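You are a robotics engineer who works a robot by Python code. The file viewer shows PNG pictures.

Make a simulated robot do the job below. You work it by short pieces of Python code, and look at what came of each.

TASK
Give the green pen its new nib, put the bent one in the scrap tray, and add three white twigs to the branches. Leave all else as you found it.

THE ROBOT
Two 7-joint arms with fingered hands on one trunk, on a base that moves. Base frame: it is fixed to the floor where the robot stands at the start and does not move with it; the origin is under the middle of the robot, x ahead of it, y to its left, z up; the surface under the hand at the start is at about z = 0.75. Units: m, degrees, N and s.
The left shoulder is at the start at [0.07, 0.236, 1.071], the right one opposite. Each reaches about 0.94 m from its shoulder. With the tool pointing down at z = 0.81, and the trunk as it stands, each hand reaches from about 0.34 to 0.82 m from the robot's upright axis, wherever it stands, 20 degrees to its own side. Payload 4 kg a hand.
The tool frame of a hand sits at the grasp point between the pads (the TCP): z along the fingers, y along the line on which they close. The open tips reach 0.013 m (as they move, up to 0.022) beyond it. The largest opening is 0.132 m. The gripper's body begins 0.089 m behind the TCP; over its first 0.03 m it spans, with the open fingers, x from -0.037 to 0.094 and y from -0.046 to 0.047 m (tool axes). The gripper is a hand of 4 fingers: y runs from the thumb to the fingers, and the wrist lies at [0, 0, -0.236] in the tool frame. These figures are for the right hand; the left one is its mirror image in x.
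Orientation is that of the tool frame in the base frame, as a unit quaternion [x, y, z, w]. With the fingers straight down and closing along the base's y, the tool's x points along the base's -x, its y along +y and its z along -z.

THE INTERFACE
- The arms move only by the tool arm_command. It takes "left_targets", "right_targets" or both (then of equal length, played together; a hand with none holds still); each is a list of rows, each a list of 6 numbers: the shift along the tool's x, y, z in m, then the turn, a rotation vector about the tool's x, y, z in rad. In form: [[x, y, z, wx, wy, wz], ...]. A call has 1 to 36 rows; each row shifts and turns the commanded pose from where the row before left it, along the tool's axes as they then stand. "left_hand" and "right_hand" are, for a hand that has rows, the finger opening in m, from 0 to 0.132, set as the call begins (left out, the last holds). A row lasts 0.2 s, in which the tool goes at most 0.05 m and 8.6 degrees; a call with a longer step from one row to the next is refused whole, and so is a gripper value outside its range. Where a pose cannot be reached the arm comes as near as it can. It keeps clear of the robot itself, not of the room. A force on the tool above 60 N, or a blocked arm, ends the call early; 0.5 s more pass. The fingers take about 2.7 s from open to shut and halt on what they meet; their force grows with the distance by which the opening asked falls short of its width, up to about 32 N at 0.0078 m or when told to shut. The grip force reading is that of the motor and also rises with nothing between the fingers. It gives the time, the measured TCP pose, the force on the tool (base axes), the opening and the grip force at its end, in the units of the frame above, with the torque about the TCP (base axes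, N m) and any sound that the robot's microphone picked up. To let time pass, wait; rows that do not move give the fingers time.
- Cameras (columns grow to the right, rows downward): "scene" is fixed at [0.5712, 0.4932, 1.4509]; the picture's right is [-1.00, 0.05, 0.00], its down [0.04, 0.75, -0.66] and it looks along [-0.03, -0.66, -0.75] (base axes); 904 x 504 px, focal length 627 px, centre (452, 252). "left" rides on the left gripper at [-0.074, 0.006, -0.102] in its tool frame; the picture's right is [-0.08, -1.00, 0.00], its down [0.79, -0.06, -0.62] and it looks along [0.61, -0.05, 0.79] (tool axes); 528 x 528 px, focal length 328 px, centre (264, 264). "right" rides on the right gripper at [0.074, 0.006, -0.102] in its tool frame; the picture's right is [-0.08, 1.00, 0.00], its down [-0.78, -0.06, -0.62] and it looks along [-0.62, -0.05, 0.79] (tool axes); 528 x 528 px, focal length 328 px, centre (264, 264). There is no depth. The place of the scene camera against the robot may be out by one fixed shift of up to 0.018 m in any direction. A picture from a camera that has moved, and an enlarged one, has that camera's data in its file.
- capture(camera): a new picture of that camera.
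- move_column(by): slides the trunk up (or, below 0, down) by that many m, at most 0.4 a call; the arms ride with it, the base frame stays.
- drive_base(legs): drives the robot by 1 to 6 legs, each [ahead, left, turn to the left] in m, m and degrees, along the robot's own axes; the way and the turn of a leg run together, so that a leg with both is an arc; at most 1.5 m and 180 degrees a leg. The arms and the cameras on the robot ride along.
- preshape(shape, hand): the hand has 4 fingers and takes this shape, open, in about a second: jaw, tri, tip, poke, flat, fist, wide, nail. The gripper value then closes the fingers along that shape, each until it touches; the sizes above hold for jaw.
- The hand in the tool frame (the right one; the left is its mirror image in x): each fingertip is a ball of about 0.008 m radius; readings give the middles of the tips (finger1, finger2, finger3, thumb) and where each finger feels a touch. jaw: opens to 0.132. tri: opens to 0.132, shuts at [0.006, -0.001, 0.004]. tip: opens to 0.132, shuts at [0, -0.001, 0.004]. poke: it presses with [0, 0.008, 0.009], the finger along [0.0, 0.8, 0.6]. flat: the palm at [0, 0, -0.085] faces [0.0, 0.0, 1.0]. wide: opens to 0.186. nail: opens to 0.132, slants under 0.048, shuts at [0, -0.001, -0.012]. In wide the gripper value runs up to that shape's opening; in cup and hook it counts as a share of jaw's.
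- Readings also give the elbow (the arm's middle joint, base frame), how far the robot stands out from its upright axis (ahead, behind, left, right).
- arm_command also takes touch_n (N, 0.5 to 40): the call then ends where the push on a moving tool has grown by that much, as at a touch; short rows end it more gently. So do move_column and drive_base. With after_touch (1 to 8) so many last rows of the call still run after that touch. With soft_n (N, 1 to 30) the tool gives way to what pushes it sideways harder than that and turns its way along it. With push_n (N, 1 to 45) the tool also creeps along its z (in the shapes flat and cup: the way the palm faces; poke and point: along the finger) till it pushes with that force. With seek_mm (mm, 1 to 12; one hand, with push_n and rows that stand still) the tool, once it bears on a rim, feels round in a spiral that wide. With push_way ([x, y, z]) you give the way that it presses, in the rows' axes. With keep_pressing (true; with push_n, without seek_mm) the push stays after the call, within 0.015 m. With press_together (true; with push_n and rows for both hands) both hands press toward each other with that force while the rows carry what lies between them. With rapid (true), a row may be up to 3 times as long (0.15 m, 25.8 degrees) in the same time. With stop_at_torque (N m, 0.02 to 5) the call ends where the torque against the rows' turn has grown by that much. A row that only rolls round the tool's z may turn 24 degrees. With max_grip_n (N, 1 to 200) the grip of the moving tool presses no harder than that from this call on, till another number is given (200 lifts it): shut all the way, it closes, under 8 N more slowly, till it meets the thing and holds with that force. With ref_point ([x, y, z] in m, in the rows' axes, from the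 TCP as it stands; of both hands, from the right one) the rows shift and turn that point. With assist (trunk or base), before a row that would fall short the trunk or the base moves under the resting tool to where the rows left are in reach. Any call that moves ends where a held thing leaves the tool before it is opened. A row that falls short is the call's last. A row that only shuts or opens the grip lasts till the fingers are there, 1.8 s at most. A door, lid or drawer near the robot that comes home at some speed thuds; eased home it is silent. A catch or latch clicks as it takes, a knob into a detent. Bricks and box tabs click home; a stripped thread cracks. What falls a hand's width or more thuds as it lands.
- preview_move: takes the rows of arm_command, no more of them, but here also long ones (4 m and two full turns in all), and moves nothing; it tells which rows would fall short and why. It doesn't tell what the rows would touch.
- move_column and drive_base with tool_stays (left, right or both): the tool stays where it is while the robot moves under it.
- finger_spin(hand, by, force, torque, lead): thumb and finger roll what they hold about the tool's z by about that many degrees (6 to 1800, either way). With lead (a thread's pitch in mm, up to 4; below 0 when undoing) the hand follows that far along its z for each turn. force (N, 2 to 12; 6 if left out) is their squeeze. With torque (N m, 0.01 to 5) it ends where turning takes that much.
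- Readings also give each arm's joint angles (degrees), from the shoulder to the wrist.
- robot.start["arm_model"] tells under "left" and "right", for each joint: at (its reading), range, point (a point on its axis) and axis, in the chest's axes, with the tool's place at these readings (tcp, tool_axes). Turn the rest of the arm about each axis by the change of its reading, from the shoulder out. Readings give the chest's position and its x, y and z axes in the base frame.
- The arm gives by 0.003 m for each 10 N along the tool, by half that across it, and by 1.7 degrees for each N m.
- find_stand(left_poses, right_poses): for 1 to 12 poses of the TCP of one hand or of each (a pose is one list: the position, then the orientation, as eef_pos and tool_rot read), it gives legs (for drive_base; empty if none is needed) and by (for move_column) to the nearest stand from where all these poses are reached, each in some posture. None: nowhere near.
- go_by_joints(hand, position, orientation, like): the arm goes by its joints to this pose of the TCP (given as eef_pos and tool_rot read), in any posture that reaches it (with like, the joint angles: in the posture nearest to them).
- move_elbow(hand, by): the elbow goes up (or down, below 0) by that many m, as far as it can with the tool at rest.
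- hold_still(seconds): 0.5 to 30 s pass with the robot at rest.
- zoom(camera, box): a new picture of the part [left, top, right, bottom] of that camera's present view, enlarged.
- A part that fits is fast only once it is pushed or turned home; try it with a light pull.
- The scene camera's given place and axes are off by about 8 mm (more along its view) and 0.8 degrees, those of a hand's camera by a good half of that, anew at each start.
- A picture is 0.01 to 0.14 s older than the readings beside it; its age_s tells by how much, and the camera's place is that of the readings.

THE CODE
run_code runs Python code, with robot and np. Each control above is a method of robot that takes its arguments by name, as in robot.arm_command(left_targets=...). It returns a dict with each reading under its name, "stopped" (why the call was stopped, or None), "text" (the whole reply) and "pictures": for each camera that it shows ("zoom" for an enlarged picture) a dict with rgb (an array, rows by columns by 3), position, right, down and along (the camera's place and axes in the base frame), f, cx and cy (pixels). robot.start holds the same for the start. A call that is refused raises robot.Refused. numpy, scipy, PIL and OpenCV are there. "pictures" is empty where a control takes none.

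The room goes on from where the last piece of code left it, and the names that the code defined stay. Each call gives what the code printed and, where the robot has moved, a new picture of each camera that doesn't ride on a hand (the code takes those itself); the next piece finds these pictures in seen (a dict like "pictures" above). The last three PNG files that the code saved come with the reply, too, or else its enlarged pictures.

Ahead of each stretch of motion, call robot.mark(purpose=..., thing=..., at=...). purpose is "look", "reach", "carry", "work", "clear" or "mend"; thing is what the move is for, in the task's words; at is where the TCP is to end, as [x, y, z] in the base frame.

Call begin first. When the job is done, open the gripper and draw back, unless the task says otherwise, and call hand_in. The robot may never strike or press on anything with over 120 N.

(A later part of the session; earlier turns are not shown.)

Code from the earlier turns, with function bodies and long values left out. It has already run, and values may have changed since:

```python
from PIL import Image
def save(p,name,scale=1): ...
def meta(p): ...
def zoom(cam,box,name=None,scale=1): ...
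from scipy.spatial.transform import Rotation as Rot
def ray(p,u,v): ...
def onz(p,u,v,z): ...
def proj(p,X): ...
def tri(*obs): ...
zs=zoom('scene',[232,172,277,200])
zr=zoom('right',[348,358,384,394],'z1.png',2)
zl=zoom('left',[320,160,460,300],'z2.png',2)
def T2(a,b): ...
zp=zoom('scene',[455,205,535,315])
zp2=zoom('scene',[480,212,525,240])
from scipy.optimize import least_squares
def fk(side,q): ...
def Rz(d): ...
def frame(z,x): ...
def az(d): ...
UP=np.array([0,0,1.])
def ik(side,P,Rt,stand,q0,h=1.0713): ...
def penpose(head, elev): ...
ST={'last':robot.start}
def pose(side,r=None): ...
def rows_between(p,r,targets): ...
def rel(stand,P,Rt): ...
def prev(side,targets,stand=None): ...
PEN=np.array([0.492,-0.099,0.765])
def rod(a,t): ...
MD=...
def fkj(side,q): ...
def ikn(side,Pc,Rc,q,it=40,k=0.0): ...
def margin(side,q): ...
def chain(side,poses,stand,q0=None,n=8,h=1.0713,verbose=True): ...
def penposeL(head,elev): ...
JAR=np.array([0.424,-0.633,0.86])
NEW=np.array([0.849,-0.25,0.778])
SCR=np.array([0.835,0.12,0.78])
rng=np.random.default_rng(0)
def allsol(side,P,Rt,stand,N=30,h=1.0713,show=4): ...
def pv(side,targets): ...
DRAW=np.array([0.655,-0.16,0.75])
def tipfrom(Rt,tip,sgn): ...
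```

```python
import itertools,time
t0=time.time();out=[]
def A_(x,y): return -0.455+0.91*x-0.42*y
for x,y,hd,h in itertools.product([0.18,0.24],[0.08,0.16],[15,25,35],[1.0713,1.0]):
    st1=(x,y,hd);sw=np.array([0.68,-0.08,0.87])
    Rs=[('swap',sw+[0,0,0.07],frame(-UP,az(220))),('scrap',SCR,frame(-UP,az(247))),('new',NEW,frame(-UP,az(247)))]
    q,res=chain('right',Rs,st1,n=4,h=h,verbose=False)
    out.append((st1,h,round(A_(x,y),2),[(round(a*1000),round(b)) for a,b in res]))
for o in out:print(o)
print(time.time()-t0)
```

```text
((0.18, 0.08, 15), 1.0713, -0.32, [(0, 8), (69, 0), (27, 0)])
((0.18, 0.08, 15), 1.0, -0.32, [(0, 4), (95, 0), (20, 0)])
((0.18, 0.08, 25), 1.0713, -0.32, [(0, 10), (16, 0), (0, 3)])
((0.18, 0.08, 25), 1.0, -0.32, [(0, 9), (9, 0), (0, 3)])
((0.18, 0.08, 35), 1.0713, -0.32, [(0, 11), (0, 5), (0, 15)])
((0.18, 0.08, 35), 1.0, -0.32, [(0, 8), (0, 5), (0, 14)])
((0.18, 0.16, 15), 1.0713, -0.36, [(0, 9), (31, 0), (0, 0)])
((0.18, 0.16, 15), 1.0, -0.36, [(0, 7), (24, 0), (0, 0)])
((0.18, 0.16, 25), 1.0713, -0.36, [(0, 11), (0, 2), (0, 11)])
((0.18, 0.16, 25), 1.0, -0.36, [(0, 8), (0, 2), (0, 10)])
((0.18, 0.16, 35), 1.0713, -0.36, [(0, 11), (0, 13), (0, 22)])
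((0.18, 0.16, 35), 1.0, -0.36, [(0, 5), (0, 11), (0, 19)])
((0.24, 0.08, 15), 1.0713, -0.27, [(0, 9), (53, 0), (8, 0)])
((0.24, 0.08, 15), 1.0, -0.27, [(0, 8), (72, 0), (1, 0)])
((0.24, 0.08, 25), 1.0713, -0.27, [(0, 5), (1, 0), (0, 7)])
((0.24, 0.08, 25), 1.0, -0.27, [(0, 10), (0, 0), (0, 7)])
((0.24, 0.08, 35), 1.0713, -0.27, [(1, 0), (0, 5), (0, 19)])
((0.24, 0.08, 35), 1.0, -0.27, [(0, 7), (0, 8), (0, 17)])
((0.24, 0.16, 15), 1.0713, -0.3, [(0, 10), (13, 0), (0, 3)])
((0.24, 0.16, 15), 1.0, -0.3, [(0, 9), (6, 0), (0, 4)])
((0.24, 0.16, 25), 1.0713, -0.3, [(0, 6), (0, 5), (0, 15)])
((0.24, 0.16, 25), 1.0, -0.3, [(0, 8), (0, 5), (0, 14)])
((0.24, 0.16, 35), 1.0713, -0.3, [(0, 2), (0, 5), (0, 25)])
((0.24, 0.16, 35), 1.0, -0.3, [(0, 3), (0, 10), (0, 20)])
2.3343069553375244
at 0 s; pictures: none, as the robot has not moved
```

```python
qpen,_=chain('left',[('pen',PEN+[0,0,.08],frame(-UP,az(249)))],(0,0,0))
for st1,sw,h in [((0.2,0.14,28),(0.68,-0.02,0.88),-35),((0.2,0.14,28),(0.64,0.0,0.88),-45),((0.22,0.16,25),(0.66,-0.06,0.88),-45)]:
    print('==',st1,sw,h);sw=np.array(sw)
    qs,_=chain('left',[('swap',sw,frame(az(h),UP))],st1,q0=qpen)
    Rs=[('swap',sw+[0,0,0.07],frame(-UP,az(h-90))),('scrap',SCR,frame(-UP,az(247))),('new',NEW,frame(-UP,az(247))),('swap2',sw+[0,0,0.07],frame(-UP,az(h+90)))]
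    chain('right',Rs,st1);pv('right',[rel(st1,P,Rt) for n,P,Rt in Rs])
dipL=lambda h,e:(tipfrom(penposeL(h,e),(0.424,-0.633,0.78),1),penposeL(h,e))
drL=lambda h,e:(tipfrom(penposeL(h,e),DRAW,1),penposeL(h,e))
for st2 in [(0.06,-0.2,-25),(0.1,-0.1,-40),(0.12,-0.02,-55),(0.0,-0.3,-10)]:
    print('== st2',st2)
    for hd in (-40,-70):
        print(' dip',hd);allsol('left',*dipL(hd+st2[2]+25,70),st2,N=10,show=2)
    for hd in (-20,-60):
        print(' draw',hd);allsol('left',*drL(hd,55),st2,N=10,show=2)
    print(' pen');allsol('left',PEN,frame(-UP,az(249)),st2,N=10,show=1)
```

```text
left  pen     err 0 worst 0 marg 15 q [ 119.   -8. -114.   83.  -66.   32.  -20.] elbow [0.37 0.16 1.23]
== (0.2, 0.14, 28) (0.68, -0.02, 0.88) -35
left  swap    err 0 worst 0 marg 19 q [  50.   -4. -102.  105.   36.  -37.  -55.] elbow [0.4  0.45 0.85]
right swap    err 0 worst 0 marg 9 q [  4. 132.  11. 132. -67.  39.  26.] elbow [ 0.5  -0.25  1.31]
right scrap   err 0 worst 0 marg 5 q [-55. 142.  36.  97. -57.  23.  14.] elbow [ 0.68 -0.09  1.22]
right new     err 0 worst 0 marg 9 q [-18. 119. -16.  89. -54.  28. -31.] elbow [ 0.58 -0.27  1.21]
right swap2   err 0 worst 0 marg 11 q [   4.  134.    9.  133.  -65.   40. -154.] elbow [ 0.49 -0.25  1.32]
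   PV right every row is in reach
== (0.2, 0.14, 28) (0.64, 0.0, 0.88) -45
left  swap    err 0 worst 0 marg 23 q [ 46.   6. -96. 114.  20. -29. -52.] elbow [0.37 0.5  0.83]
right swap    err 0 worst 0 marg 4 q [  6. 131.  16. 140. -67.  41.  46.] elbow [ 0.49 -0.26  1.31]
right scrap   err 0 worst 0 marg 5 q [-55. 142.  36.  97. -57.  23.  14.] elbow [ 0.68 -0.09  1.22]
right new     err 0 worst 0 marg 9 q [-18. 119. -16.  89. -54.  28. -31.] elbow [ 0.58 -0.27  1.21]
right swap2   err 0 worst 0 marg 4 q [   6.  132.   16.  140.  -66.   41. -134.] elbow [ 0.49 -0.26  1.31]
   PV right every row is in reach
== (0.22, 0.16, 25) (0.66, -0.06, 0.88) -45
left  swap    err 0 worst 0 marg 18 q [  47.   -5. -101.  106.   29.  -34.  -54.] elbow [0.43 0.45 0.84]
right swap    err 0 worst 0 marg 6 q [ 17. 132.   0. 138. -68.  40.  30.] elbow [ 0.45 -0.27  1.31]
right scrap   err 0 worst 0 marg 4 q [-55. 143.  38. 101. -57.  22.  15.] elbow [ 0.69 -0.1   1.22]
right new     err 0 worst 0 marg 9 q [-19. 119. -14.  90. -55.  27. -32.] elbow [ 0.58 -0.27  1.21]
right swap2   err 0 worst 0 marg 6 q [  17.  133.   -0.  138.  -67.   41. -150.] elbow [ 0.45 -0.27  1.31]
   PV right every row is in reach
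== st2 (0.06, -0.2, -25)
 dip -40
    12 [  69.  -11. -105.   92.   58.  -89.  132.] [ 0.46 -0.23  0.94]
    11 [  70.  -12.  -85.   92.  -59.  -89. -131.] [ 0.46 -0.24  0.96]
 dip -70
    19 [ 106.   -4. -122.  105.  -10.  -51. -138.] [ 0.5  -0.2   1.15]
    18 [ 26.  -5. -55. 105.   2. -56. 108.] [ 0.35 -0.13  0.77]
 draw -20
    12 [  45.   67.  -50.  132.  -58.  -59. -141.] [0.47 0.21 0.98]
    11 [  88.   70. -100.  133.  -48.  -56. -133.] [0.49 0.21 1.06]
 draw -60
    10 [  8.  50.   6. 122. -66. -19. 162.] [0.39 0.2  0.86]
    6 [ 123.    2.  141.  121.   78.  -23. -152.] [ 0.51 -0.11  1.24]
 pen
    4 [ 117.   61. -121.  140.  -76.    3.  -10.] [0.5  0.18 1.14]
== st2 (0.1, -0.1, -40)
 dip -40
    16 [  87.   -7.  -98.   89.  -54.  -71. -121.] [ 0.52 -0.23  1.05]
    16 [ 50.  -7. -82.  88.  55. -69. 108.] [ 0.46 -0.19  0.86]
 dip -70
    19 [ 29.  -4. -42.  98. -17. -50. 116.] [ 0.42 -0.12  0.78]
 draw -20
    2 [ 45.  69. -83. 142.  63. -88. 126.] [0.59 0.21 0.97]
    2 [ 120.   43. -139.  141.  -82.  -57.  -57.] [0.63 0.05 1.18]
 draw -60
    5 [ 127.    8.  142.  136.   76.  -32. -161.] [ 0.57 -0.09  1.26]
    3 [  11.  -11.   19.  137.   64. -112.   -7.] [ 0.34 -0.07  0.74]
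 pen
== st2 (0.12, -0.02, -55)
 dip -40
    29 [  98.    6. -114.   92.  -33.  -56. -126.] [ 0.56 -0.22  1.11]
    27 [ 43.   4. -61.  92.  27. -61. 116.] [ 0.49 -0.14  0.83]
 dip -70
    23 [ 34.   0. -25.  91. -37. -42. 122.] [ 0.47 -0.12  0.8 ]
    15 [ 103.   15. -129.   93.    8.  -25. -157.] [ 0.6  -0.18  1.13]
 draw -20
 draw -60
    0 [   5.   -9.   21.  144.   67. -105.    0.] [ 0.35 -0.01  0.73]
    0 [ 102.  -23.  146.  144.  -67. -105.   13.] [ 0.44 -0.27  1.11]
 pen
== st2 (0.0, -0.3, -10)
 dip -40
    8 [  64.  -15.  -83.   93.  -56.  -96. -137.] [ 0.38 -0.25  0.93]
    7 [  74.  -16. -110.   93.   55.  -96.  141.] [ 0.39 -0.25  0.97]
 dip -70
    18 [ 27.  -5. -64. 108.  14. -59. 105.] [ 0.26 -0.16  0.77]
    17 [ 103.   -6. -117.  108.  -17.  -56. -135.] [ 0.43 -0.2   1.14]
 draw -20
    16 [ 23.  -5.  23. 111. -68. -73. 128.] [ 0.26 -0.12  0.76]
    13 [  84.   62.  -95.  115.  -31.  -38. -159.] [0.34 0.18 1.05]
 draw -60
    19 [ 37.  48. -22.  97. -65.  -6. 148.] [0.32 0.14 0.9 ]
    17 [ 48.  58. -43.  99. -50.   2. 155.] [0.32 0.17 0.95]
 pen
    10 [-49. 137.  34. 121. -55.  13. -34.] [0.36 0.11 1.23]
at 0 s; pictures: scene
```

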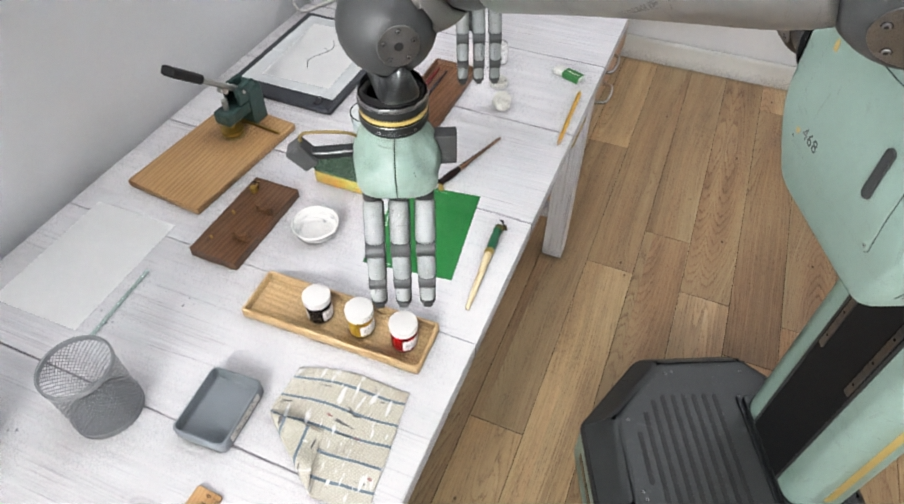

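```python
import cv2
VIEWS=[]
def mosaic(cam,k=3,box=None):
    base=robot.capture(camera=cam)['pictures'][cam];H,W=base['rgb'].shape[:2]
    big=np.zeros((H*k,W*k,3),np.uint8);f=base['f']*k
    for i in range(k):
        for j in range(k):
            z=zoom(cam,[j*W/k,i*H/k,(j+1)*W/k,(i+1)*H/k])
            s=f/z['f'];cx=base['cx']*k;cy=base['cy']*k
            M=np.array([[s,0,cx-0.5-s*(z['cx']-0.5)],[0,s,cy-0.5-s*(z['cy']-0.5)]])
            w=cv2.warpAffine(z['rgb'],M,(W*k,H*k),flags=cv2.INTER_LINEAR,borderMode=cv2.BORDER_REPLICATE)
            big[i*H:(i+1)*H,j*W:(j+1)*W]=w[i*H:(i+1)*H,j*W:(j+1)*W]
    p=dict(base);p.update(rgb=big,f=f,cx=base['cx']*k,cy=base['cy']*k,cam=cam)
    return p
def keep(cam,k=3):
    p=mosaic(cam,k);p['id']=len(VIEWS)
    if cam!='scene':p['tool']=pose(cam)
    VIEWS.append(p);return p
t0=time.time()
v0=keep('left');v1=keep('right');v2=keep('scene',4);print(time.time()-t0)
for v in (v0,v1):
    p,r=v['tool'];print(r.T@(v['position']-p),r.T@v['right'],r.T@v['down'],r.T@v['along'])
def crop(p,box,name,scale=1):
    im=Image.fromarray(p['rgb']).crop(box);im=im.resize((int(im.width*scale),int(im.height*scale)),Image.LANCZOS);im.save(name)
crop(v0,(792,0,1584,792),'z1.png',1.3)
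```

```text
295.341344833374
[-0.0741  0.0063 -0.1007] [-0.0763 -0.9971 -0.0003] [ 0.7851 -0.0597 -0.6166] [ 0.6148 -0.0473  0.7872]
[ 0.0761  0.003  -0.1016] [-0.0799  0.9968  0.0005] [-0.7832 -0.0624 -0.6187] [-0.6166 -0.0499  0.7857]
at 0 s; pictures: z1.png
```

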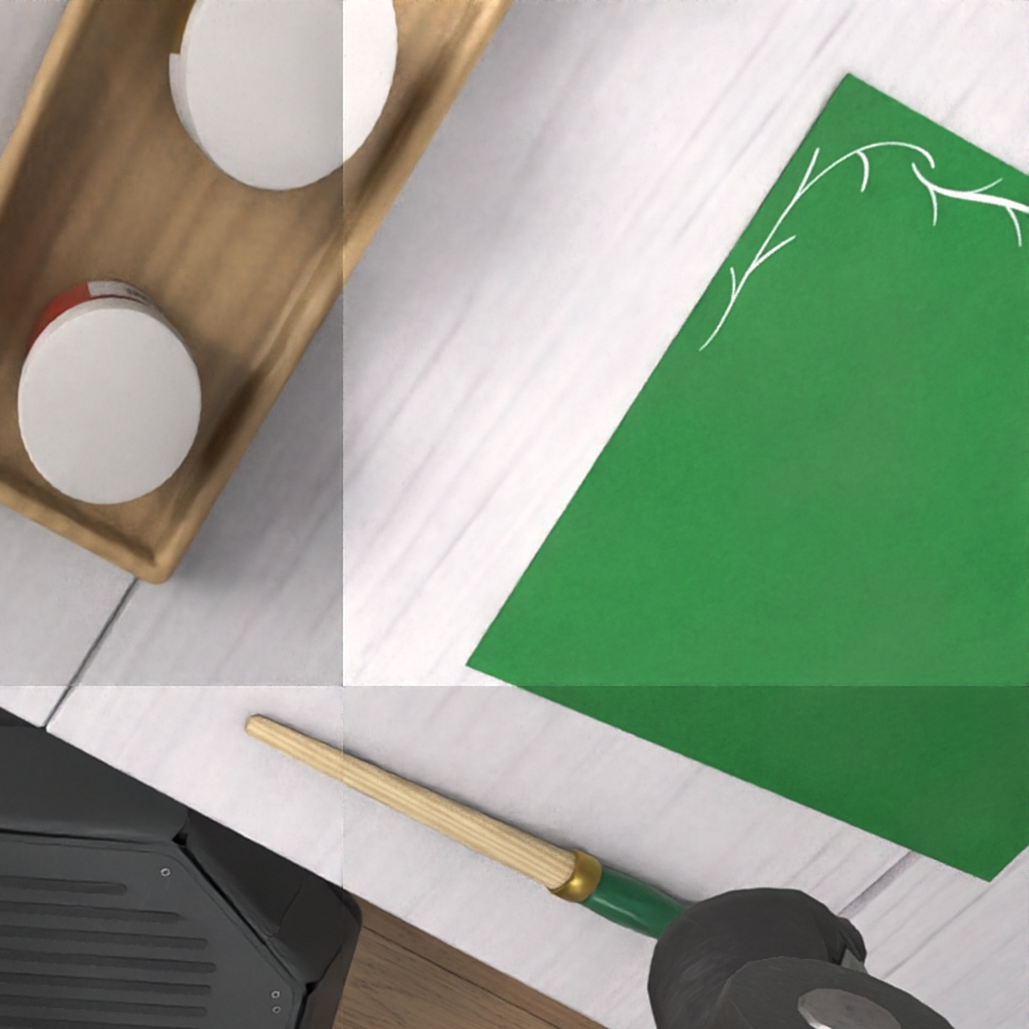

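```python
from scipy.interpolate import PchipInterpolator
from scipy.spatial.transform import Slerp
def path(side,wps,vmax=0.035,wmax=7.0,nmin=2,n=None,start=None):
    p,r=start or pose(side)
    Ps=[p]+[np.array(w[0],float) for w in wps];Rs=[r]+[w[1] for w in wps]
    cost=[max(np.linalg.norm(Ps[i+1]-Ps[i])/vmax,np.degrees(Rot.from_matrix(Rs[i].T@Rs[i+1]).magnitude())/wmax,1e-6) for i in range(len(wps))]
    s=np.r_[0,np.cumsum(cost)]
    fp=PchipInterpolator(s,np.array(Ps)) if len(wps)>1 else (lambda t:Ps[0]+(Ps[1]-Ps[0])*t/s[1])
    sl=Slerp(s,Rot.from_matrix(np.array(Rs)))
    N=n or max(nmin,int(np.ceil(s[-1]))+2)
    while True:
        w=np.ones(N)
        if N>=6: w[0]=w[-1]=0.35;w[1]=w[-2]=0.75
        elif N>=3: w[0]=w[-1]=0.6
        ts=np.minimum(np.cumsum(w)/w.sum()*s[-1],s[-1])
        rows=rows_between(p,r,[(fp(t),sl(t).as_matrix()) for t in ts]);a=np.array(rows)
        if np.linalg.norm(a[:,:3],axis=1).max()<0.049 and np.degrees(np.linalg.norm(a[:,3:],axis=1).max())<8.5: return rows
        if n: raise ValueError('too fast')
        N+=1
def rep(r,sides=('left','right')):
    ST['last']={**ST['last'],**r}
    print('t',r.get('time_s'),'stopped:',r.get('stopped'))
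    for s in sides:
        print(' ',s,*[f"{k}={r.get(s+'_'+k)}" for k in('eef_pos','tool_rot','wrist_force','torque','finger_gap','finger_force','joint angles')])
    known=('stopped','text','pictures','time_s','trunk travel left (down, up)','stands out','chest position','chest axes')
    ex={k:v for k,v in r.items() if k not in known and not any(k==s+'_'+x for s in('left','right') for x in('eef_pos','tool_rot','wrist_force','torque','finger_gap','finger_force','joint angles','shape','fingertips','elbow'))}
    print('  ',ex);return r
def go(side,wps,hand=None,vmax=0.035,wmax=7.0,nmin=2,n=None,extra=0,**kw):
    rows=path(side,wps,vmax,wmax,nmin,n)+[[0]*6]*extra
    a={side+'_targets':rows}
    if hand is not None:a[side+'_hand']=hand
    return rep(robot.arm_command(**a,**kw),(side,))
def cap(cam,name=None,scale=2):
    p=robot.capture(camera=cam)['pictures'][cam];p['cam']=cam
    if cam!='scene':p['tool']=pose(cam)
    if name:save(p,name,scale)
    return p
def zm(cam,box,name=None,scale=None):
    p=zoom(cam,[float(b) for b in box],name,scale or (1.5 if cam=='scene' else 2));p['cam']=cam
    if cam!='scene':p['tool']=pose(cam)
    return p
# pen axis from the left and scene pictures
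a1=onz(zl,62/2,195/2,.7535);a2=onz(zl,693/2,487/2,.757);print('left cam',a1,a2,np.degrees(np.arctan2(*(a2-a1)[1::-1])))
b1=onz(zp,326,477,.7535);b2=onz(zp,425,210,.757);b3=onz(zp2,565/1.5,470/1.5,.757);print('scene',b1,b2,b3,np.degrees(np.arctan2(*(b3-b1)[1::-1])))
```

```text
left cam [ 0.5356 -0.0085  0.7535] [ 0.4986 -0.1103  0.757 ] -109.9405715527444
scene [ 0.5255 -0.0122  0.7535] [ 0.4872 -0.1136  0.757 ] [ 0.4703 -0.1553  0.757 ] -111.11216735942372
at 0 s; pictures: none, as the robot has not moved
```

```python
robot.mark(purpose='reach',thing='green pen',at=[0.495,-0.101,0.763])
RP=frame(-UP,az(249.3))
r=go('left',[((0.495,-0.101,0.825),RP)],hand=0.036,vmax=0.03,wmax=6.5)
print(r['left_fingertips'])
l1=cap('left','z1.png')
```

```text
t 3.6 stopped: None
  left eef_pos=[0.4939, -0.1024, 0.8239] tool_rot=[-0.568, 0.823, -0.001, -0.001] wrist_force=[-0.2, 0.1, 0.6] torque=[0.01, 0.02, 0.03] finger_gap=0.0362 finger_force=0.0 joint angles=[115.4, -7.1, -110.8, 83.2, -68.8, 27.5, -19.9]
   {"left joints allow a turn about the tool's z of": [160.0, -190.0], 'robot x, y, heading': [0.0025, -0.0006, -0.1]}
[[-0.023, 0.0253, 0.006], [0.0002, 0.0255, 0.005], [0.0231, 0.0256, 0.0048], [0.0, -0.0279, 0.0028]]
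at 4 s; pictures: scene, z1.png
```

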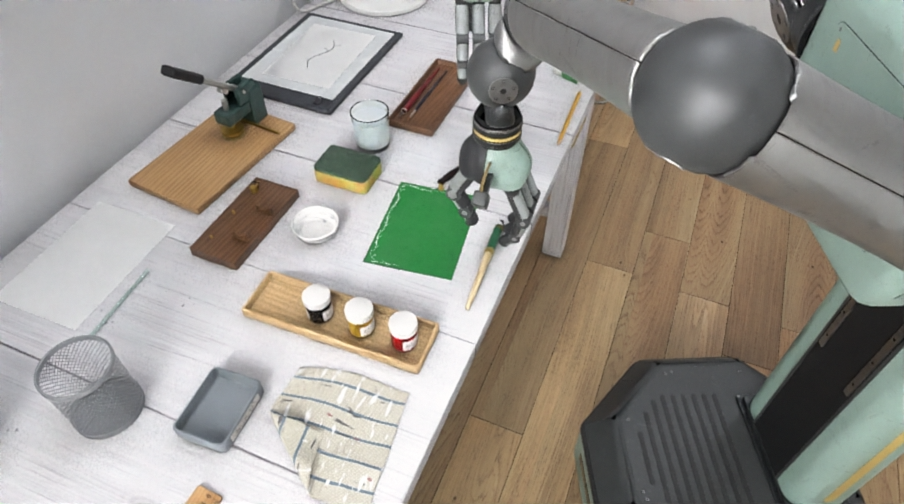

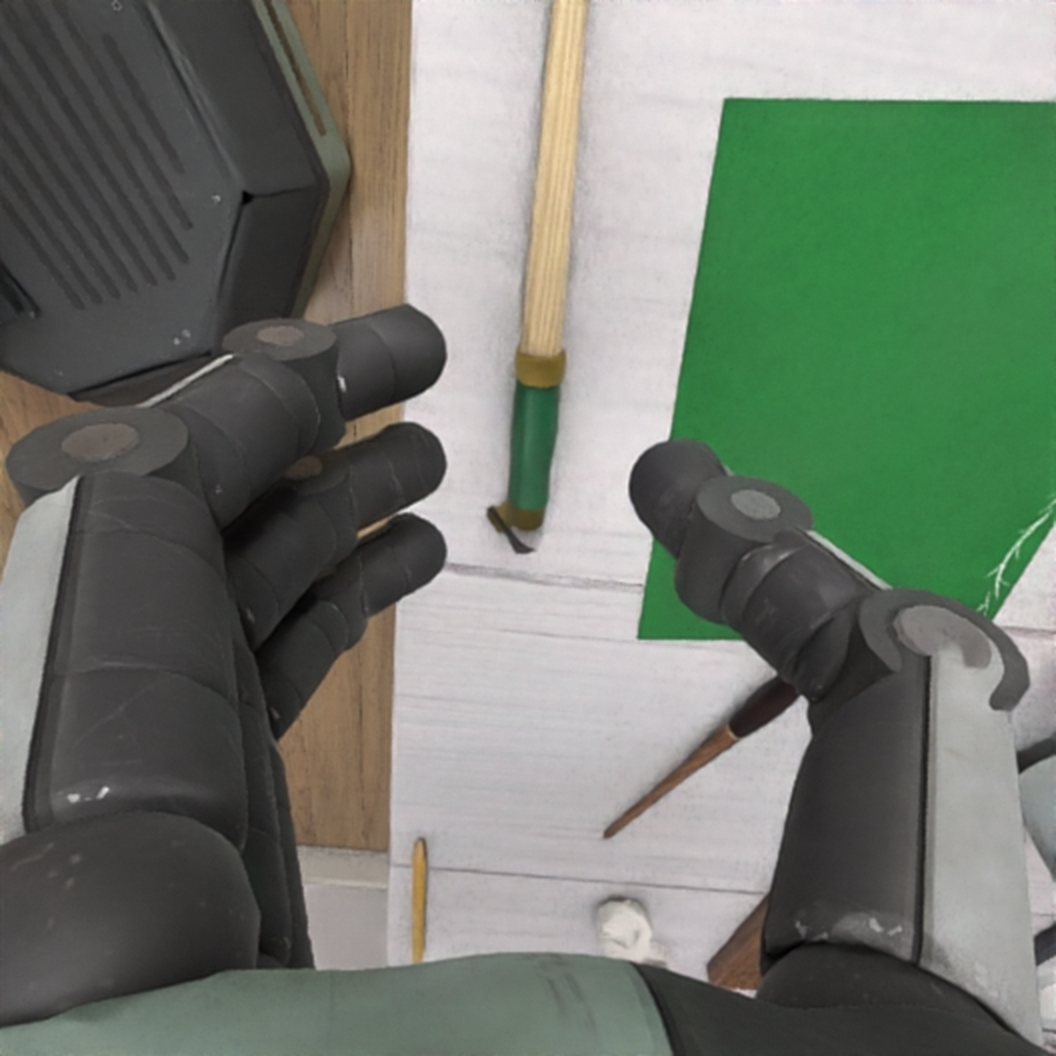

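```python
P_,R_=pose('left')
for t in r['left_fingertips']: print(proj(l1,P_+R_@np.array(t))*2)
print(R_.T@(l1['position']-P_))
l1a=zm('left',[170,130,380,340],'z1.png')
l1b=zm('left',[225,225,305,305],'z2.png')
sc1=zm('scene',[335,175,515,285],'z3.png')
```

```text
[384.4168 370.992 ]
[389.3491 483.4979]
[394.3287 571.1803]
[660.5467 505.8966]
[-0.0741  0.0042 -0.1016]
at 4 s; pictures: z1.png, z2.png, z3.png
```

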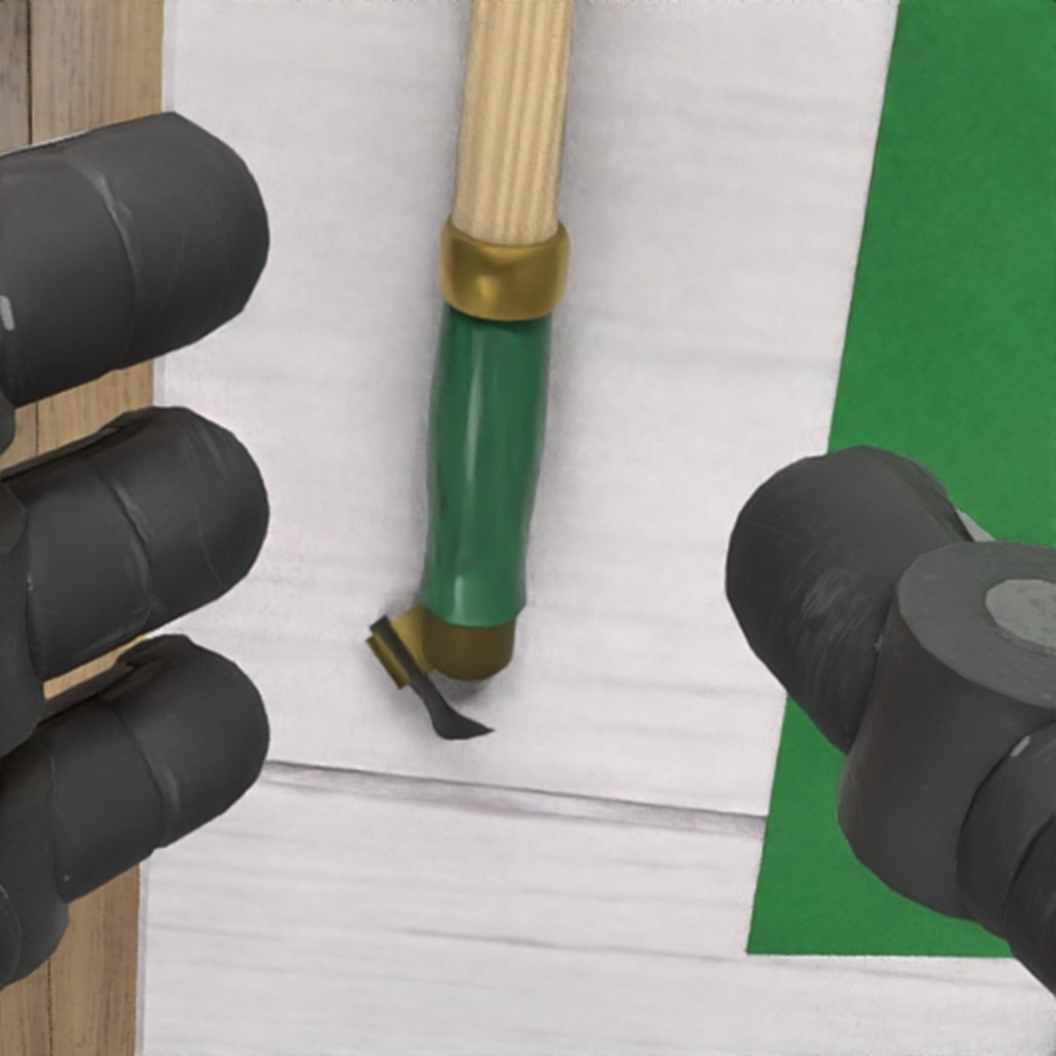

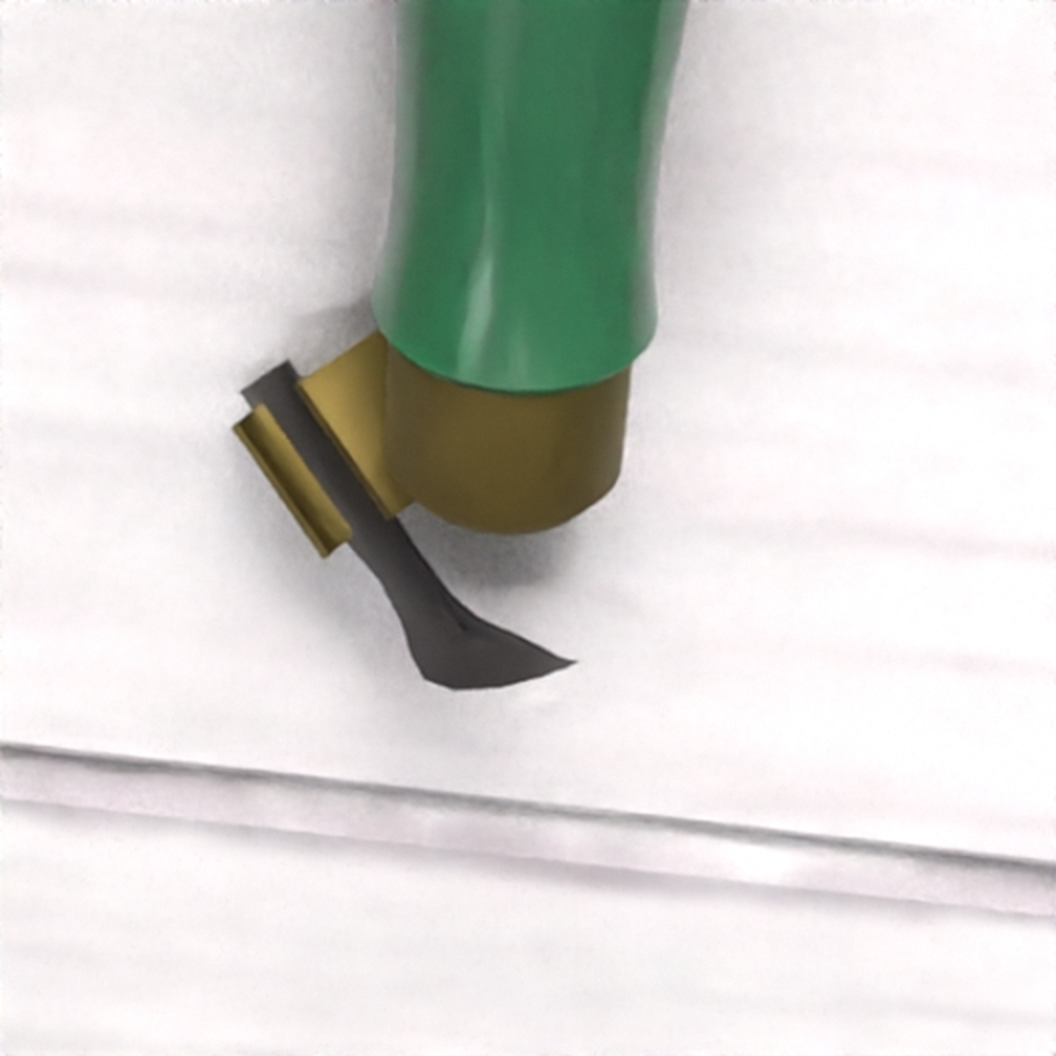

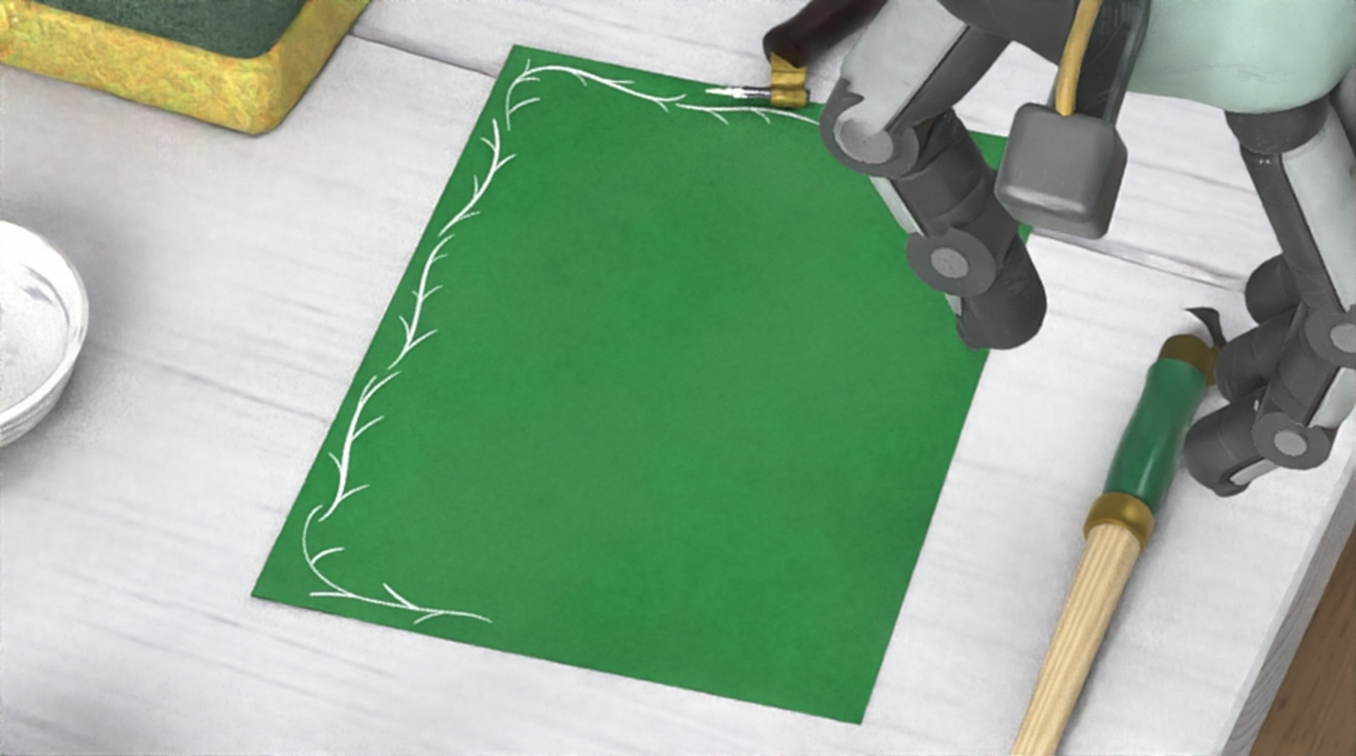

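```python
from scipy.ndimage import map_coordinates,gaussian_filter
def green(p):
    a=p['rgb'].astype(float);return (a[...,1]-0.5*(a[...,0]+a[...,2]))
def corner(p,u,v,rad=30):
    # sub-pixel corner of the green card near (u,v): two line fits
    g=gaussian_filter(green(p),0.7);H,W=g.shape
    x0,y0=max(0,int(u-rad)),max(0,int(v-rad));w=g[y0:int(v+rad),x0:int(u+rad)]
    th=0.5*(np.percentile(w,95)+np.percentile(w,20));pts=[]
    for i in range(w.shape[0]):
        for j in range(w.shape[1]-1):
            if (w[i,j]-th)*(w[i,j+1]-th)<0:pts.append((x0+j+.5+(th-w[i,j])/(w[i,j+1]-w[i,j]),y0+i+.5))
    for j in range(w.shape[1]):
        for i in range(w.shape[0]-1):
            if (w[i,j]-th)*(w[i+1,j]-th)<0:pts.append((x0+j+.5,y0+i+.5+(th-w[i,j])/(w[i+1,j]-w[i,j])))
    pts=np.array(pts);pts=pts[np.linalg.norm(pts-[u,v],axis=1)>3];ls=[]
    for _ in range(2):
        best=None
        for k in range(200):
            a,b=pts[rng.choice(len(pts),2,replace=False)];d=b-a
            if np.linalg.norm(d)<4:continue
            n=np.array([-d[1],d[0]])/np.linalg.norm(d)
            if abs((np.array([u,v])-a)@n)>3.5:continue
            m=np.abs((pts-a)@n)<0.7
            if best is None or m.sum()>best.sum():best=m
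        q=pts[best];c=q.mean(0);n=np.linalg.svd(q-c)[2][1];ls.append((n,n@c));pts=pts[np.abs((pts-c)@n)>2]
    return np.linalg.solve(np.array([l[0] for l in ls]),np.array([l[1] for l in ls]))
OBS=[]
def ob(name,p,u,v,sig=0.7): OBS.append((name,p,float(u),float(v),sig))
def obc(name,p,u,v,rad=24):
    c=corner(p,u,v,rad);print(name,p['cam'],np.round(c-[u,v],1));ob(name,p,*c,0.4)
for p,c in((zs,'scene'),(zp,'scene'),(zp2,'scene'),(zr,'right'),(zl,'left')):
    p['cam']=c
    if c!='scene':p['tool']=pose(c,robot.start)
obc('C1',v0,792+466/1.3,663/1.3,14);obc('C2',v0,792+990/1.3,881/1.3);obc('C3',v0,792+849/1.3,73/1.3)
obc('C2',v1,842*1.5,190*1.5);obc('C4',v1,716*1.5,463*1.5,14)
obc('C1',l1,724/2,98/2);obc('C2',l1a,747/2,953/2)
obc('C1',sc1,861/1.5,724/1.5,18);obc('C3',sc1,251/1.5,596/1.5,18);obc('C4',sc1,513/1.5,45/1.5,10);obc('C2',v2,959*2,393*2,20)
ob('bent',l1b,578/2,661/2,1.5);ob('bent',zp2,587/1.5,234/1.5,2.5)
ob('ntip',zs,581/1.5,282/1.5,2.5);ob('ntip',zr,713/2,814/2,2.5);ob('ntop',zs,645/1.5,394/1.5,3);ob('ntop',zr,540/2,541/2,4)
ob('btail',v1,467*1.5,90*1.5,2);ob('btail',v2,999*2,277*2,2);ob('btail',l1,608/2,835/2,1)
ob('ptail',zl,62/2,195/2,2.5);ob('ptail',zp,326,477,2.5)
print(l1['position'],l1['tool'])
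def camR(p): return np.column_stack([p['right'],p['down'],p['along']])
MOUNT={'left':(np.array([-0.074,0.006,-0.102]),v0['tool'][1].T@camR(v0)),'right':(np.array([0.074,0.006,-0.102]),v1['tool'][1].T@camR(v1))}
def tool_from_cam(p):
    t,Rm=MOUNT[p['cam']];Rt=camR(p)@Rm.T;return p['position']-Rt@t,Rt
for p in(v0,l1,v1):print(tool_from_cam(p)[0],p['tool'][0],np.degrees(Rot.from_matrix(p['tool'][1].T@tool_from_cam(p)[1]).as_rotvec()))
```

```text
C1 left [0.1 2. ]
C2 left [-0.1  1.2]
C3 left [-0.2 -0.3]
C2 right [ 1.5 -0.4]
C4 right [-4.2  2.5]
C1 left [0.4 0.6]
C2 left [0.1 0.4]
C1 scene [-0.6  0.2]
C3 scene [-0.3 -0.3]
C4 scene [0.3 0. ]
C2 scene [ 3.8 -0.5]
[ 0.5163 -0.0313  0.9253] (array([ 0.4939, -0.1024,  0.8239]), array([[-0.3547, -0.935 , -0.0005],
       [-0.935 ,  0.3547, -0.0028],
       [ 0.0028, -0.0005, -1.    ]]))
[0.6036 0.0636 0.972 ] [0.6035 0.0633 0.9733] [0. 0. 0.]
[ 0.4958 -0.103   0.8236] [ 0.4939 -0.1024  0.8239] [ 0.103   0.0281 -0.0374]
[ 0.5018 -0.3671  0.9376] [ 0.5039 -0.364   0.938 ] [ 0.  0. -0.]
at 4 s; pictures: none, as the robot has not moved
```

```python
TOBS=[]  # points known in a tool frame: (side, point in tool, picture,u,v,sig_m)
for t,(u,v) in zip([(-0.023,0.0255,0.005),(0,0.0255,0.005),(0.023,0.0255,0.005),(0,-0.0277,0.0035)],[(156,238),(168,510),(178,735),(831,565)]):
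    TOBS.append((np.array(t),l1a,u/2,v/2,0.0015))
PLANE={'C1','C2','C3','C4'};CAL={};PTS={};POSEFIX={};ZT=[0.75,0.004]
def key(p): return (p['cam'],)+tuple(np.round(p['position'],4))
def tool_avg(p):
    a,Ra=tool_from_cam(p);b,Rb=p['tool']
    return (a+b)/2,Rot.from_matrix(np.array([Ra,Rb])).mean().as_matrix()
def toolof(p,fix=None):
    P,Rt=tool_avg(p);d=(fix if fix is not None else POSEFIX).get(key(p),np.zeros(6))
    return P+d[:3],Rt@Rot.from_rotvec(d[3:]).as_matrix()
def camtool(cam,cal=None):
    c=(cal or CAL).get(cam,np.zeros(6));t,Rm=MOUNT[cam];return t+c[:3],Rm@Rot.from_rotvec(c[3:]).as_matrix()
def mk(p,o,Rc):
    q=dict(p);q.update(position=o,right=Rc[:,0],down=Rc[:,1],along=Rc[:,2]);return q
def cal_(p,cal=None,fix=None):
    if p['cam']=='scene':
        c=(cal or CAL).get('scene',np.zeros(6));return mk(p,p['position']+c[:3],Rot.from_matrix(camR(p)).as_matrix()@Rot.from_rotvec(c[3:]).as_matrix())
    P,Rt=toolof(p,fix);t,Rm=camtool(p['cam'],cal);return mk(p,P+Rt@t,Rt@Rm)
def intool(p,cal=None):
    t,Rm=camtool(p['cam'],cal);return mk(p,t,Rm)
def BA(verbose=True):
    names=sorted({o[0] for o in OBS});keys=sorted({key(o[1]) for o in OBS if o[1]['cam']!='scene'})
    X0=[]
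    for n in names:
        os_=[(cal_(o[1]),o[2],o[3]) for o in OBS if o[0]==n]
        X0.append(onz(*os_[0],0.75) if n in PLANE or len(os_)<2 else tri(*os_)[0])
    cams=['left','right','scene']
    x0=np.r_[np.concatenate([CAL.get(c,np.zeros(6)) for c in cams]),ZT[0],np.zeros(6*len(keys)),np.array(X0).ravel()]
    def un(x):
        return {c:x[6*i:6*i+6] for i,c in enumerate(cams)},x[18],{k:x[19+6*i:25+6*i] for i,k in enumerate(keys)},dict(zip(names,x[19+6*len(keys):].reshape(-1,3)))
    def f(x):
        cal,z,fix,pts=un(x);res=[];cache={}
        for n,p,u,v,s in OBS:
            if id(p) not in cache:cache[id(p)]=cal_(p,cal,fix)
            res+=list((proj(cache[id(p)],pts[n])-[u,v])/s)
        for t,p,u,v,s in TOBS:
            q=intool(p,cal);res+=list((proj(q,t)-[u,v])/(s*q['f']/0.125))
        for c in cams: res+=list(cal[c]/(np.r_[[0.01]*3,[0.01]*3] if c=='scene' else np.r_[[0.003]*3,[0.006]*3]))
        for k in keys: res+=list(fix[k]/np.r_[[0.0007]*3,[0.0012]*3])
        res+=[(pts[n][2]-z)/0.0001 for n in names if n in PLANE]+[(z-ZT[0])/ZT[1]]
        return np.array(res)
    s=least_squares(f,x0,x_scale=1e-3,loss='soft_l1',f_scale=2,max_nfev=40);cal,z,fix,pts=un(s.x)
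    CAL.update(cal);POSEFIX.update(fix);PTS.update(pts);PTS['z']=z
    if verbose:
        print('cost',round(s.cost,1),'n',len(OBS),'table z',round(z,4))
        for c in cams:print(c,np.round(cal[c][:3]*1000,1),np.round(np.degrees(cal[c][3:]),2))
        for k in keys:print(k[0],np.round(fix[k][:3]*1000,1),np.round(np.degrees(fix[k][3:]),2))
        e=s.fun[:2*len(OBS)].reshape(-1,2)
        print('bad',[(o[0],o[1]['cam'],np.round(x,1)) for o,x in zip(OBS,e) if np.abs(x).max()>2.5])
        print('tobs',np.round(s.fun[2*len(OBS):2*len(OBS)+2*len(TOBS)],1))
BA()
for n in PTS:print(n,PTS[n])
print([np.linalg.norm(PTS[a]-PTS[b]) for a,b in(('C1','C2'),('C3','C4'),('C1','C3'),('C2','C4'))])
```

```text
cost 8.6 n 22 table z 0.7487
left [ 2.4  0.1 -2.5] [ 0.12 -0.46 -0.11]
right [-2.9  1.1 -2.7] [-0.07  0.12 -0.01]
scene [ 2.9 13.5 -2. ] [ 0.43 -0.3  -0.6 ]
left [-0.5 -0.   0.3] [-0.01 -0.    0.01]
left [ 0.3 -0.1 -0.4] [-0.01 -0.   -0.  ]
right [0.1 0.1 0.1] [-0.  0. -0.]
bad []
tobs [0.  0.1 0.1 0.4 0.1 0.3 0.6 0.3]
C1 [ 0.5518 -0.0608  0.7487]
C2 [ 0.4985 -0.2346  0.7487]
C3 [ 0.6811 -0.1009  0.7487]
C4 [ 0.6278 -0.2744  0.7488]
bent [ 0.4746 -0.1735  0.7551]
btail [ 0.4536 -0.3823  0.7495]
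ntip [ 0.8604 -0.2387  0.7872]
ntop [ 0.8603 -0.2435  0.7727]
ptail [ 0.5319 -0.0065  0.752 ]
z 0.7487297872351931
[np.float64(0.18180575140127841), np.float64(0.18153719405002083), np.float64(0.13538123884744052), np.float64(0.13521373771914816)]
at 4 s; pictures: none, as the robot has not moved
```

```python
c=cal_(l1a)
ring=onz(c,505/2,268/2,0.756);ge=onz(cal_(l1b),514/2,318/2,0.7562);capend=onz(cal_(l1b),503/2,452/2,0.7564);w=onz(cal_(l1),569/2,3/2,0.7545)
print(ring,ge,capend,w,PTS['ptail'])
print('tri ring',tri((c,505/2,268/2),(cal_(zp),425,210),(cal_(zl),693/2,487/2)))
u=ge-PTS['ptail'];print(np.linalg.norm(u),np.degrees(np.arctan2(u[1],u[0]))%360,np.linalg.norm(ge-ring));u/=np.linalg.norm(u)
G=ge-u*0.057;print('grasp',G,'now',toolof(l1)[0],pose('left')[0])
d=(ring-c['position'])@c['along'];print('ring dia',130/2/c['f']*d,'wood',106/2/c['f']*d)
cb=cal_(l1b);d=(ge-cb['position'])@cb['along'];print('green end dia',284/2/cb['f']*d,'cap',240/2/cb['f']*d)
PEN0=dict(ge=ge.copy(),tail=PTS['ptail'].copy())
```

```text
[ 0.4943 -0.1086  0.756 ] [ 0.4779 -0.1507  0.7562] [ 0.4751 -0.1583  0.7564] [ 0.5216 -0.0339  0.7545] [ 0.5319 -0.0065  0.752 ]
tri ring (array([ 0.4944, -0.109 ,  0.7556]), [0.0003, 0.0005, 0.0004])
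0.15406085297303318 249.46222464662011 0.04517404235157406
grasp [ 0.4979 -0.0974  0.7546] now [ 0.4944 -0.1027  0.824 ] [ 0.4939 -0.1024  0.8239]
ring dia 0.014454719856711545 wood 0.011786156190857105
green end dia 0.013842848510240528 cap 0.011698181839639882
at 4 s; pictures: none, as the robot has not moved
```

```python
def go(side,wps,hand=None,vmax=0.035,wmax=7.0,nmin=2,n=None,extra=0,start=None,**kw):
    rows=path(side,wps,vmax,wmax,nmin,n,start)+[[0]*6]*extra
    a={side+'_targets':rows}
    if hand is not None:a[side+'_hand']=hand
    return rep(robot.arm_command(**a,**kw),(side,))
RP=frame(-UP,az(249.45))
robot.mark(purpose='reach',thing='green pen',at=[0.497,-0.097,0.762])
r=go('left',[((0.497,-0.097,0.768),RP)],hand=0.026,vmax=0.02,start=toolof(l1))
r=rep(robot.arm_command(left_targets=[[0,0,0.002,0,0,0]]*5,touch_n=2.5),('left',))
print(r['left_fingertips'])
l2=cap('left','z1.png')
```

```text
t 5.0 stopped: None
  left eef_pos=[0.4947, -0.096, 0.7711] tool_rot=[-0.567, 0.824, -0.001, -0.001] wrist_force=[0.1, -0.5, 0.1] torque=[0.0, 0.01, 0.0] finger_gap=0.0247 finger_force=0.0 joint angles=[110.0, -6.9, -113.7, 83.8, -65.8, 22.2, -19.5]
   {"left joints allow a turn about the tool's z of": [150.0, -200.0], 'robot x, y, heading': [0.0025, -0.0006, -0.1]}
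t 6.5 stopped: stopped in row 5 (left hand): the force on the tool changed by as much as was asked; the commanded pose now lies on the row's line, as far along as the tool got
  left eef_pos=[0.4966, -0.0944, 0.7642] tool_rot=[-0.567, 0.824, -0.001, -0.001] wrist_force=[-0.1, 0.2, -0.7] torque=[0.02, -0.01, 0.02] finger_gap=0.0254 finger_force=0.0 joint angles=[109.4, -6.9, -114.0, 83.8, -65.5, 21.7, -19.5]
   {"left joints allow a turn about the tool's z of": [160.0, -200.0], 'robot x, y, heading': [0.0025, -0.0006, -0.1], 'stopped in row 5 (left hand)': "the force on the tool changed by as much as was asked; the commanded pose now lies on the row's line, as far along as the tool got"}
[[-0.0226, 0.0207, 0.004], [-0.0001, 0.0213, 0.0054], [0.023, 0.0212, 0.0049], [-0.0004, -0.0223, 0.0034]]
at 7 s; pictures: scene, z1.png
```

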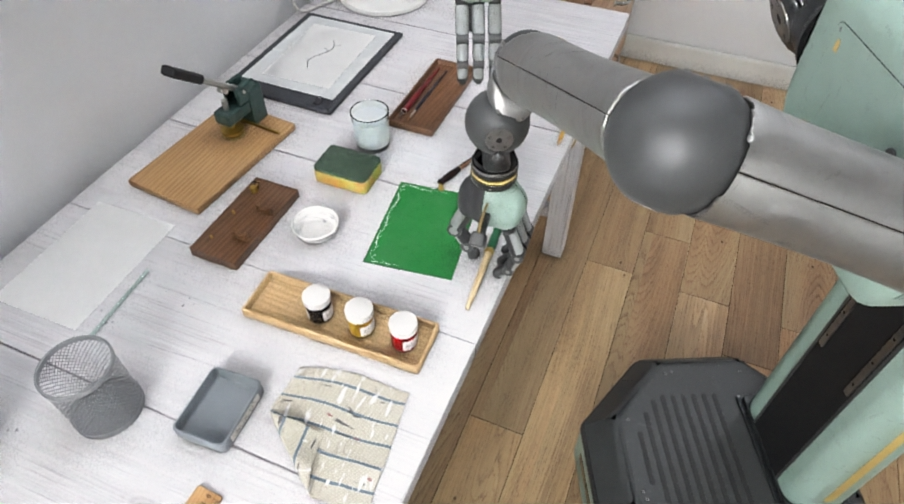

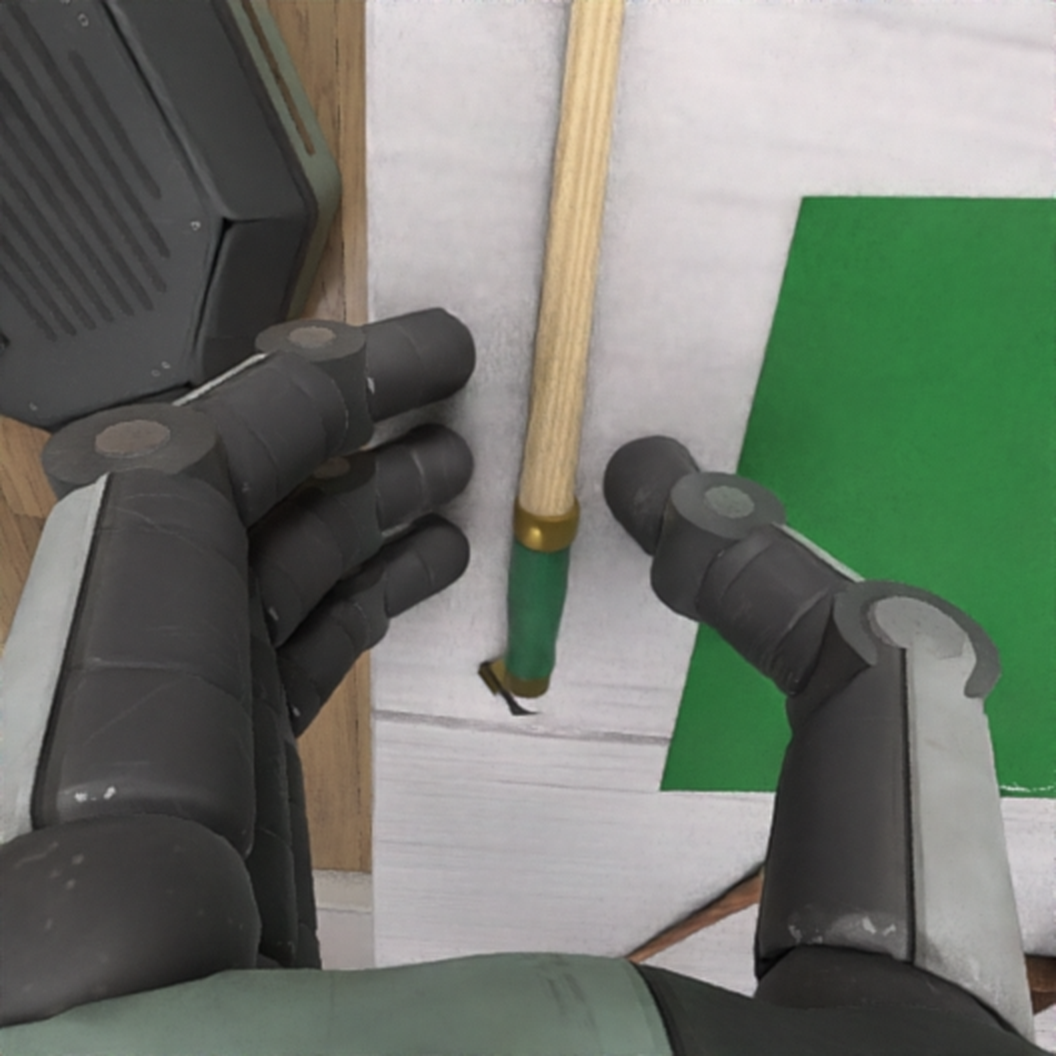

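```python
obc('C1',l2,803/2,196/2);obc('C2',l2,661/2,790/2);ob('bent',l2,540/2,713/2,0.8)
r=rep(robot.arm_command(left_targets=[[0,-0.002,0,0,0,0]]+[[0]*6]*5,left_hand=0.0),('left',))
print(r['text'])
l3=cap('left','z1.png')
```

```text
C1 left [0.3 0.2]
C2 left [-0.2 -0.2]
t 8.2 stopped: None
  left eef_pos=[0.4982, -0.0946, 0.7667] tool_rot=[-0.569, 0.823, -0.003, 0.001] wrist_force=[-0.1, 1.5, 12.4] torque=[-0.04, 0.02, 0.05] finger_gap=0.0054 finger_force=29.2 joint angles=[109.6, -7.2, -114.0, 83.0, -65.6, 22.0, -19.8]
   {'left_mean force': [0.15, 0.32, 3.51], 'left_touch': [[-0.0209, 0.0037, 0.0113], [-0.0003, 0.0052, 0.0087], [0.0227, 0.0041, 0.0078], [0.0043, -0.0048, 0.0099]], 'right_mean force': [-0.03, 0.09, -0.13], "left joints allow a turn about the tool's z of": [150.0, -200.0], 'robot x, y, heading': [0.0025, -0.0006, -0.1]}
time_s: 8.2
left_eef_pos: [0.4982, -0.0946, 0.7667]
left_tool_rot: [-0.569, 0.823, -0.003, 0.001]
left_wrist_force: [-0.1, 1.5, 12.4]
left_mean force: [0.15, 0.32, 3.51]
left_torque: [-0.04, 0.02, 0.05]
left_finger_gap: 0.0054
left_finger_force: 29.2
left_shape: jaw
left_fingertips: [[-0.0234, 0.0063, 0.0036], [-0.0001, 0.0074, 0.0043], [0.0227, 0.0075, 0.005], [0.0002, -0.0061, 0.0006]]
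left_touch: [[-0.0209, 0.0037, 0.0113], [-0.0003, 0.0052, 0.0087], [0.0227, 0.0041, 0.0078], [0.0043, -0.0048, 0.0099]]
left_joint angles: [109.6, -7.2, -114.0, 83.0, -65.6, 22.0, -19.8]
left_elbow: [0.3967, 0.1623, 1.1714]
right_eef_pos: [0.5036, -0.3638, 0.9383]
right_tool_rot: [-0.001, 1.0, 0.001, -0.001]
right_wrist_force: [-0.5, 0.4, 0.7]
right_mean force: [-0.03, 0.09, -0.13]
right_torque: [-0.01, 0.02, 0.02]
right_finger_gap: 0.132
right_finger_force: 0.0
right_shape: jaw
right_fingertips: [[0.0236, 0.0739, 0.0048], [-0.0001, 0.0747, 0.005], [-0.0233, 0.0735, 0.0056], [0.0002, -0.0746, 0.0042]]
right_joint angles: [-25.3, 141.3, 24.0, 104.5, -64.2, 39.9, 46.7]
right_elbow: [0.2147, -0.4453, 1.3107]
left joints allow a turn about the tool's z of: [150.0, -200.0]
trunk travel left (down, up): [-0.549, 0.391]
robot x, y, heading: [0.0025, -0.0006, -0.1]
stands out: [0.558, 0.288, 0.298, 0.528]
chest position: [0.0039, -0.0029, 1.07]
chest axes: [[1.0, 0.0001, -0.0029], [-0.0001, 1.0, 0.0015], [0.0029, -0.0015, 1.0]]
at 8 s; pictures: scene, z1.png
```

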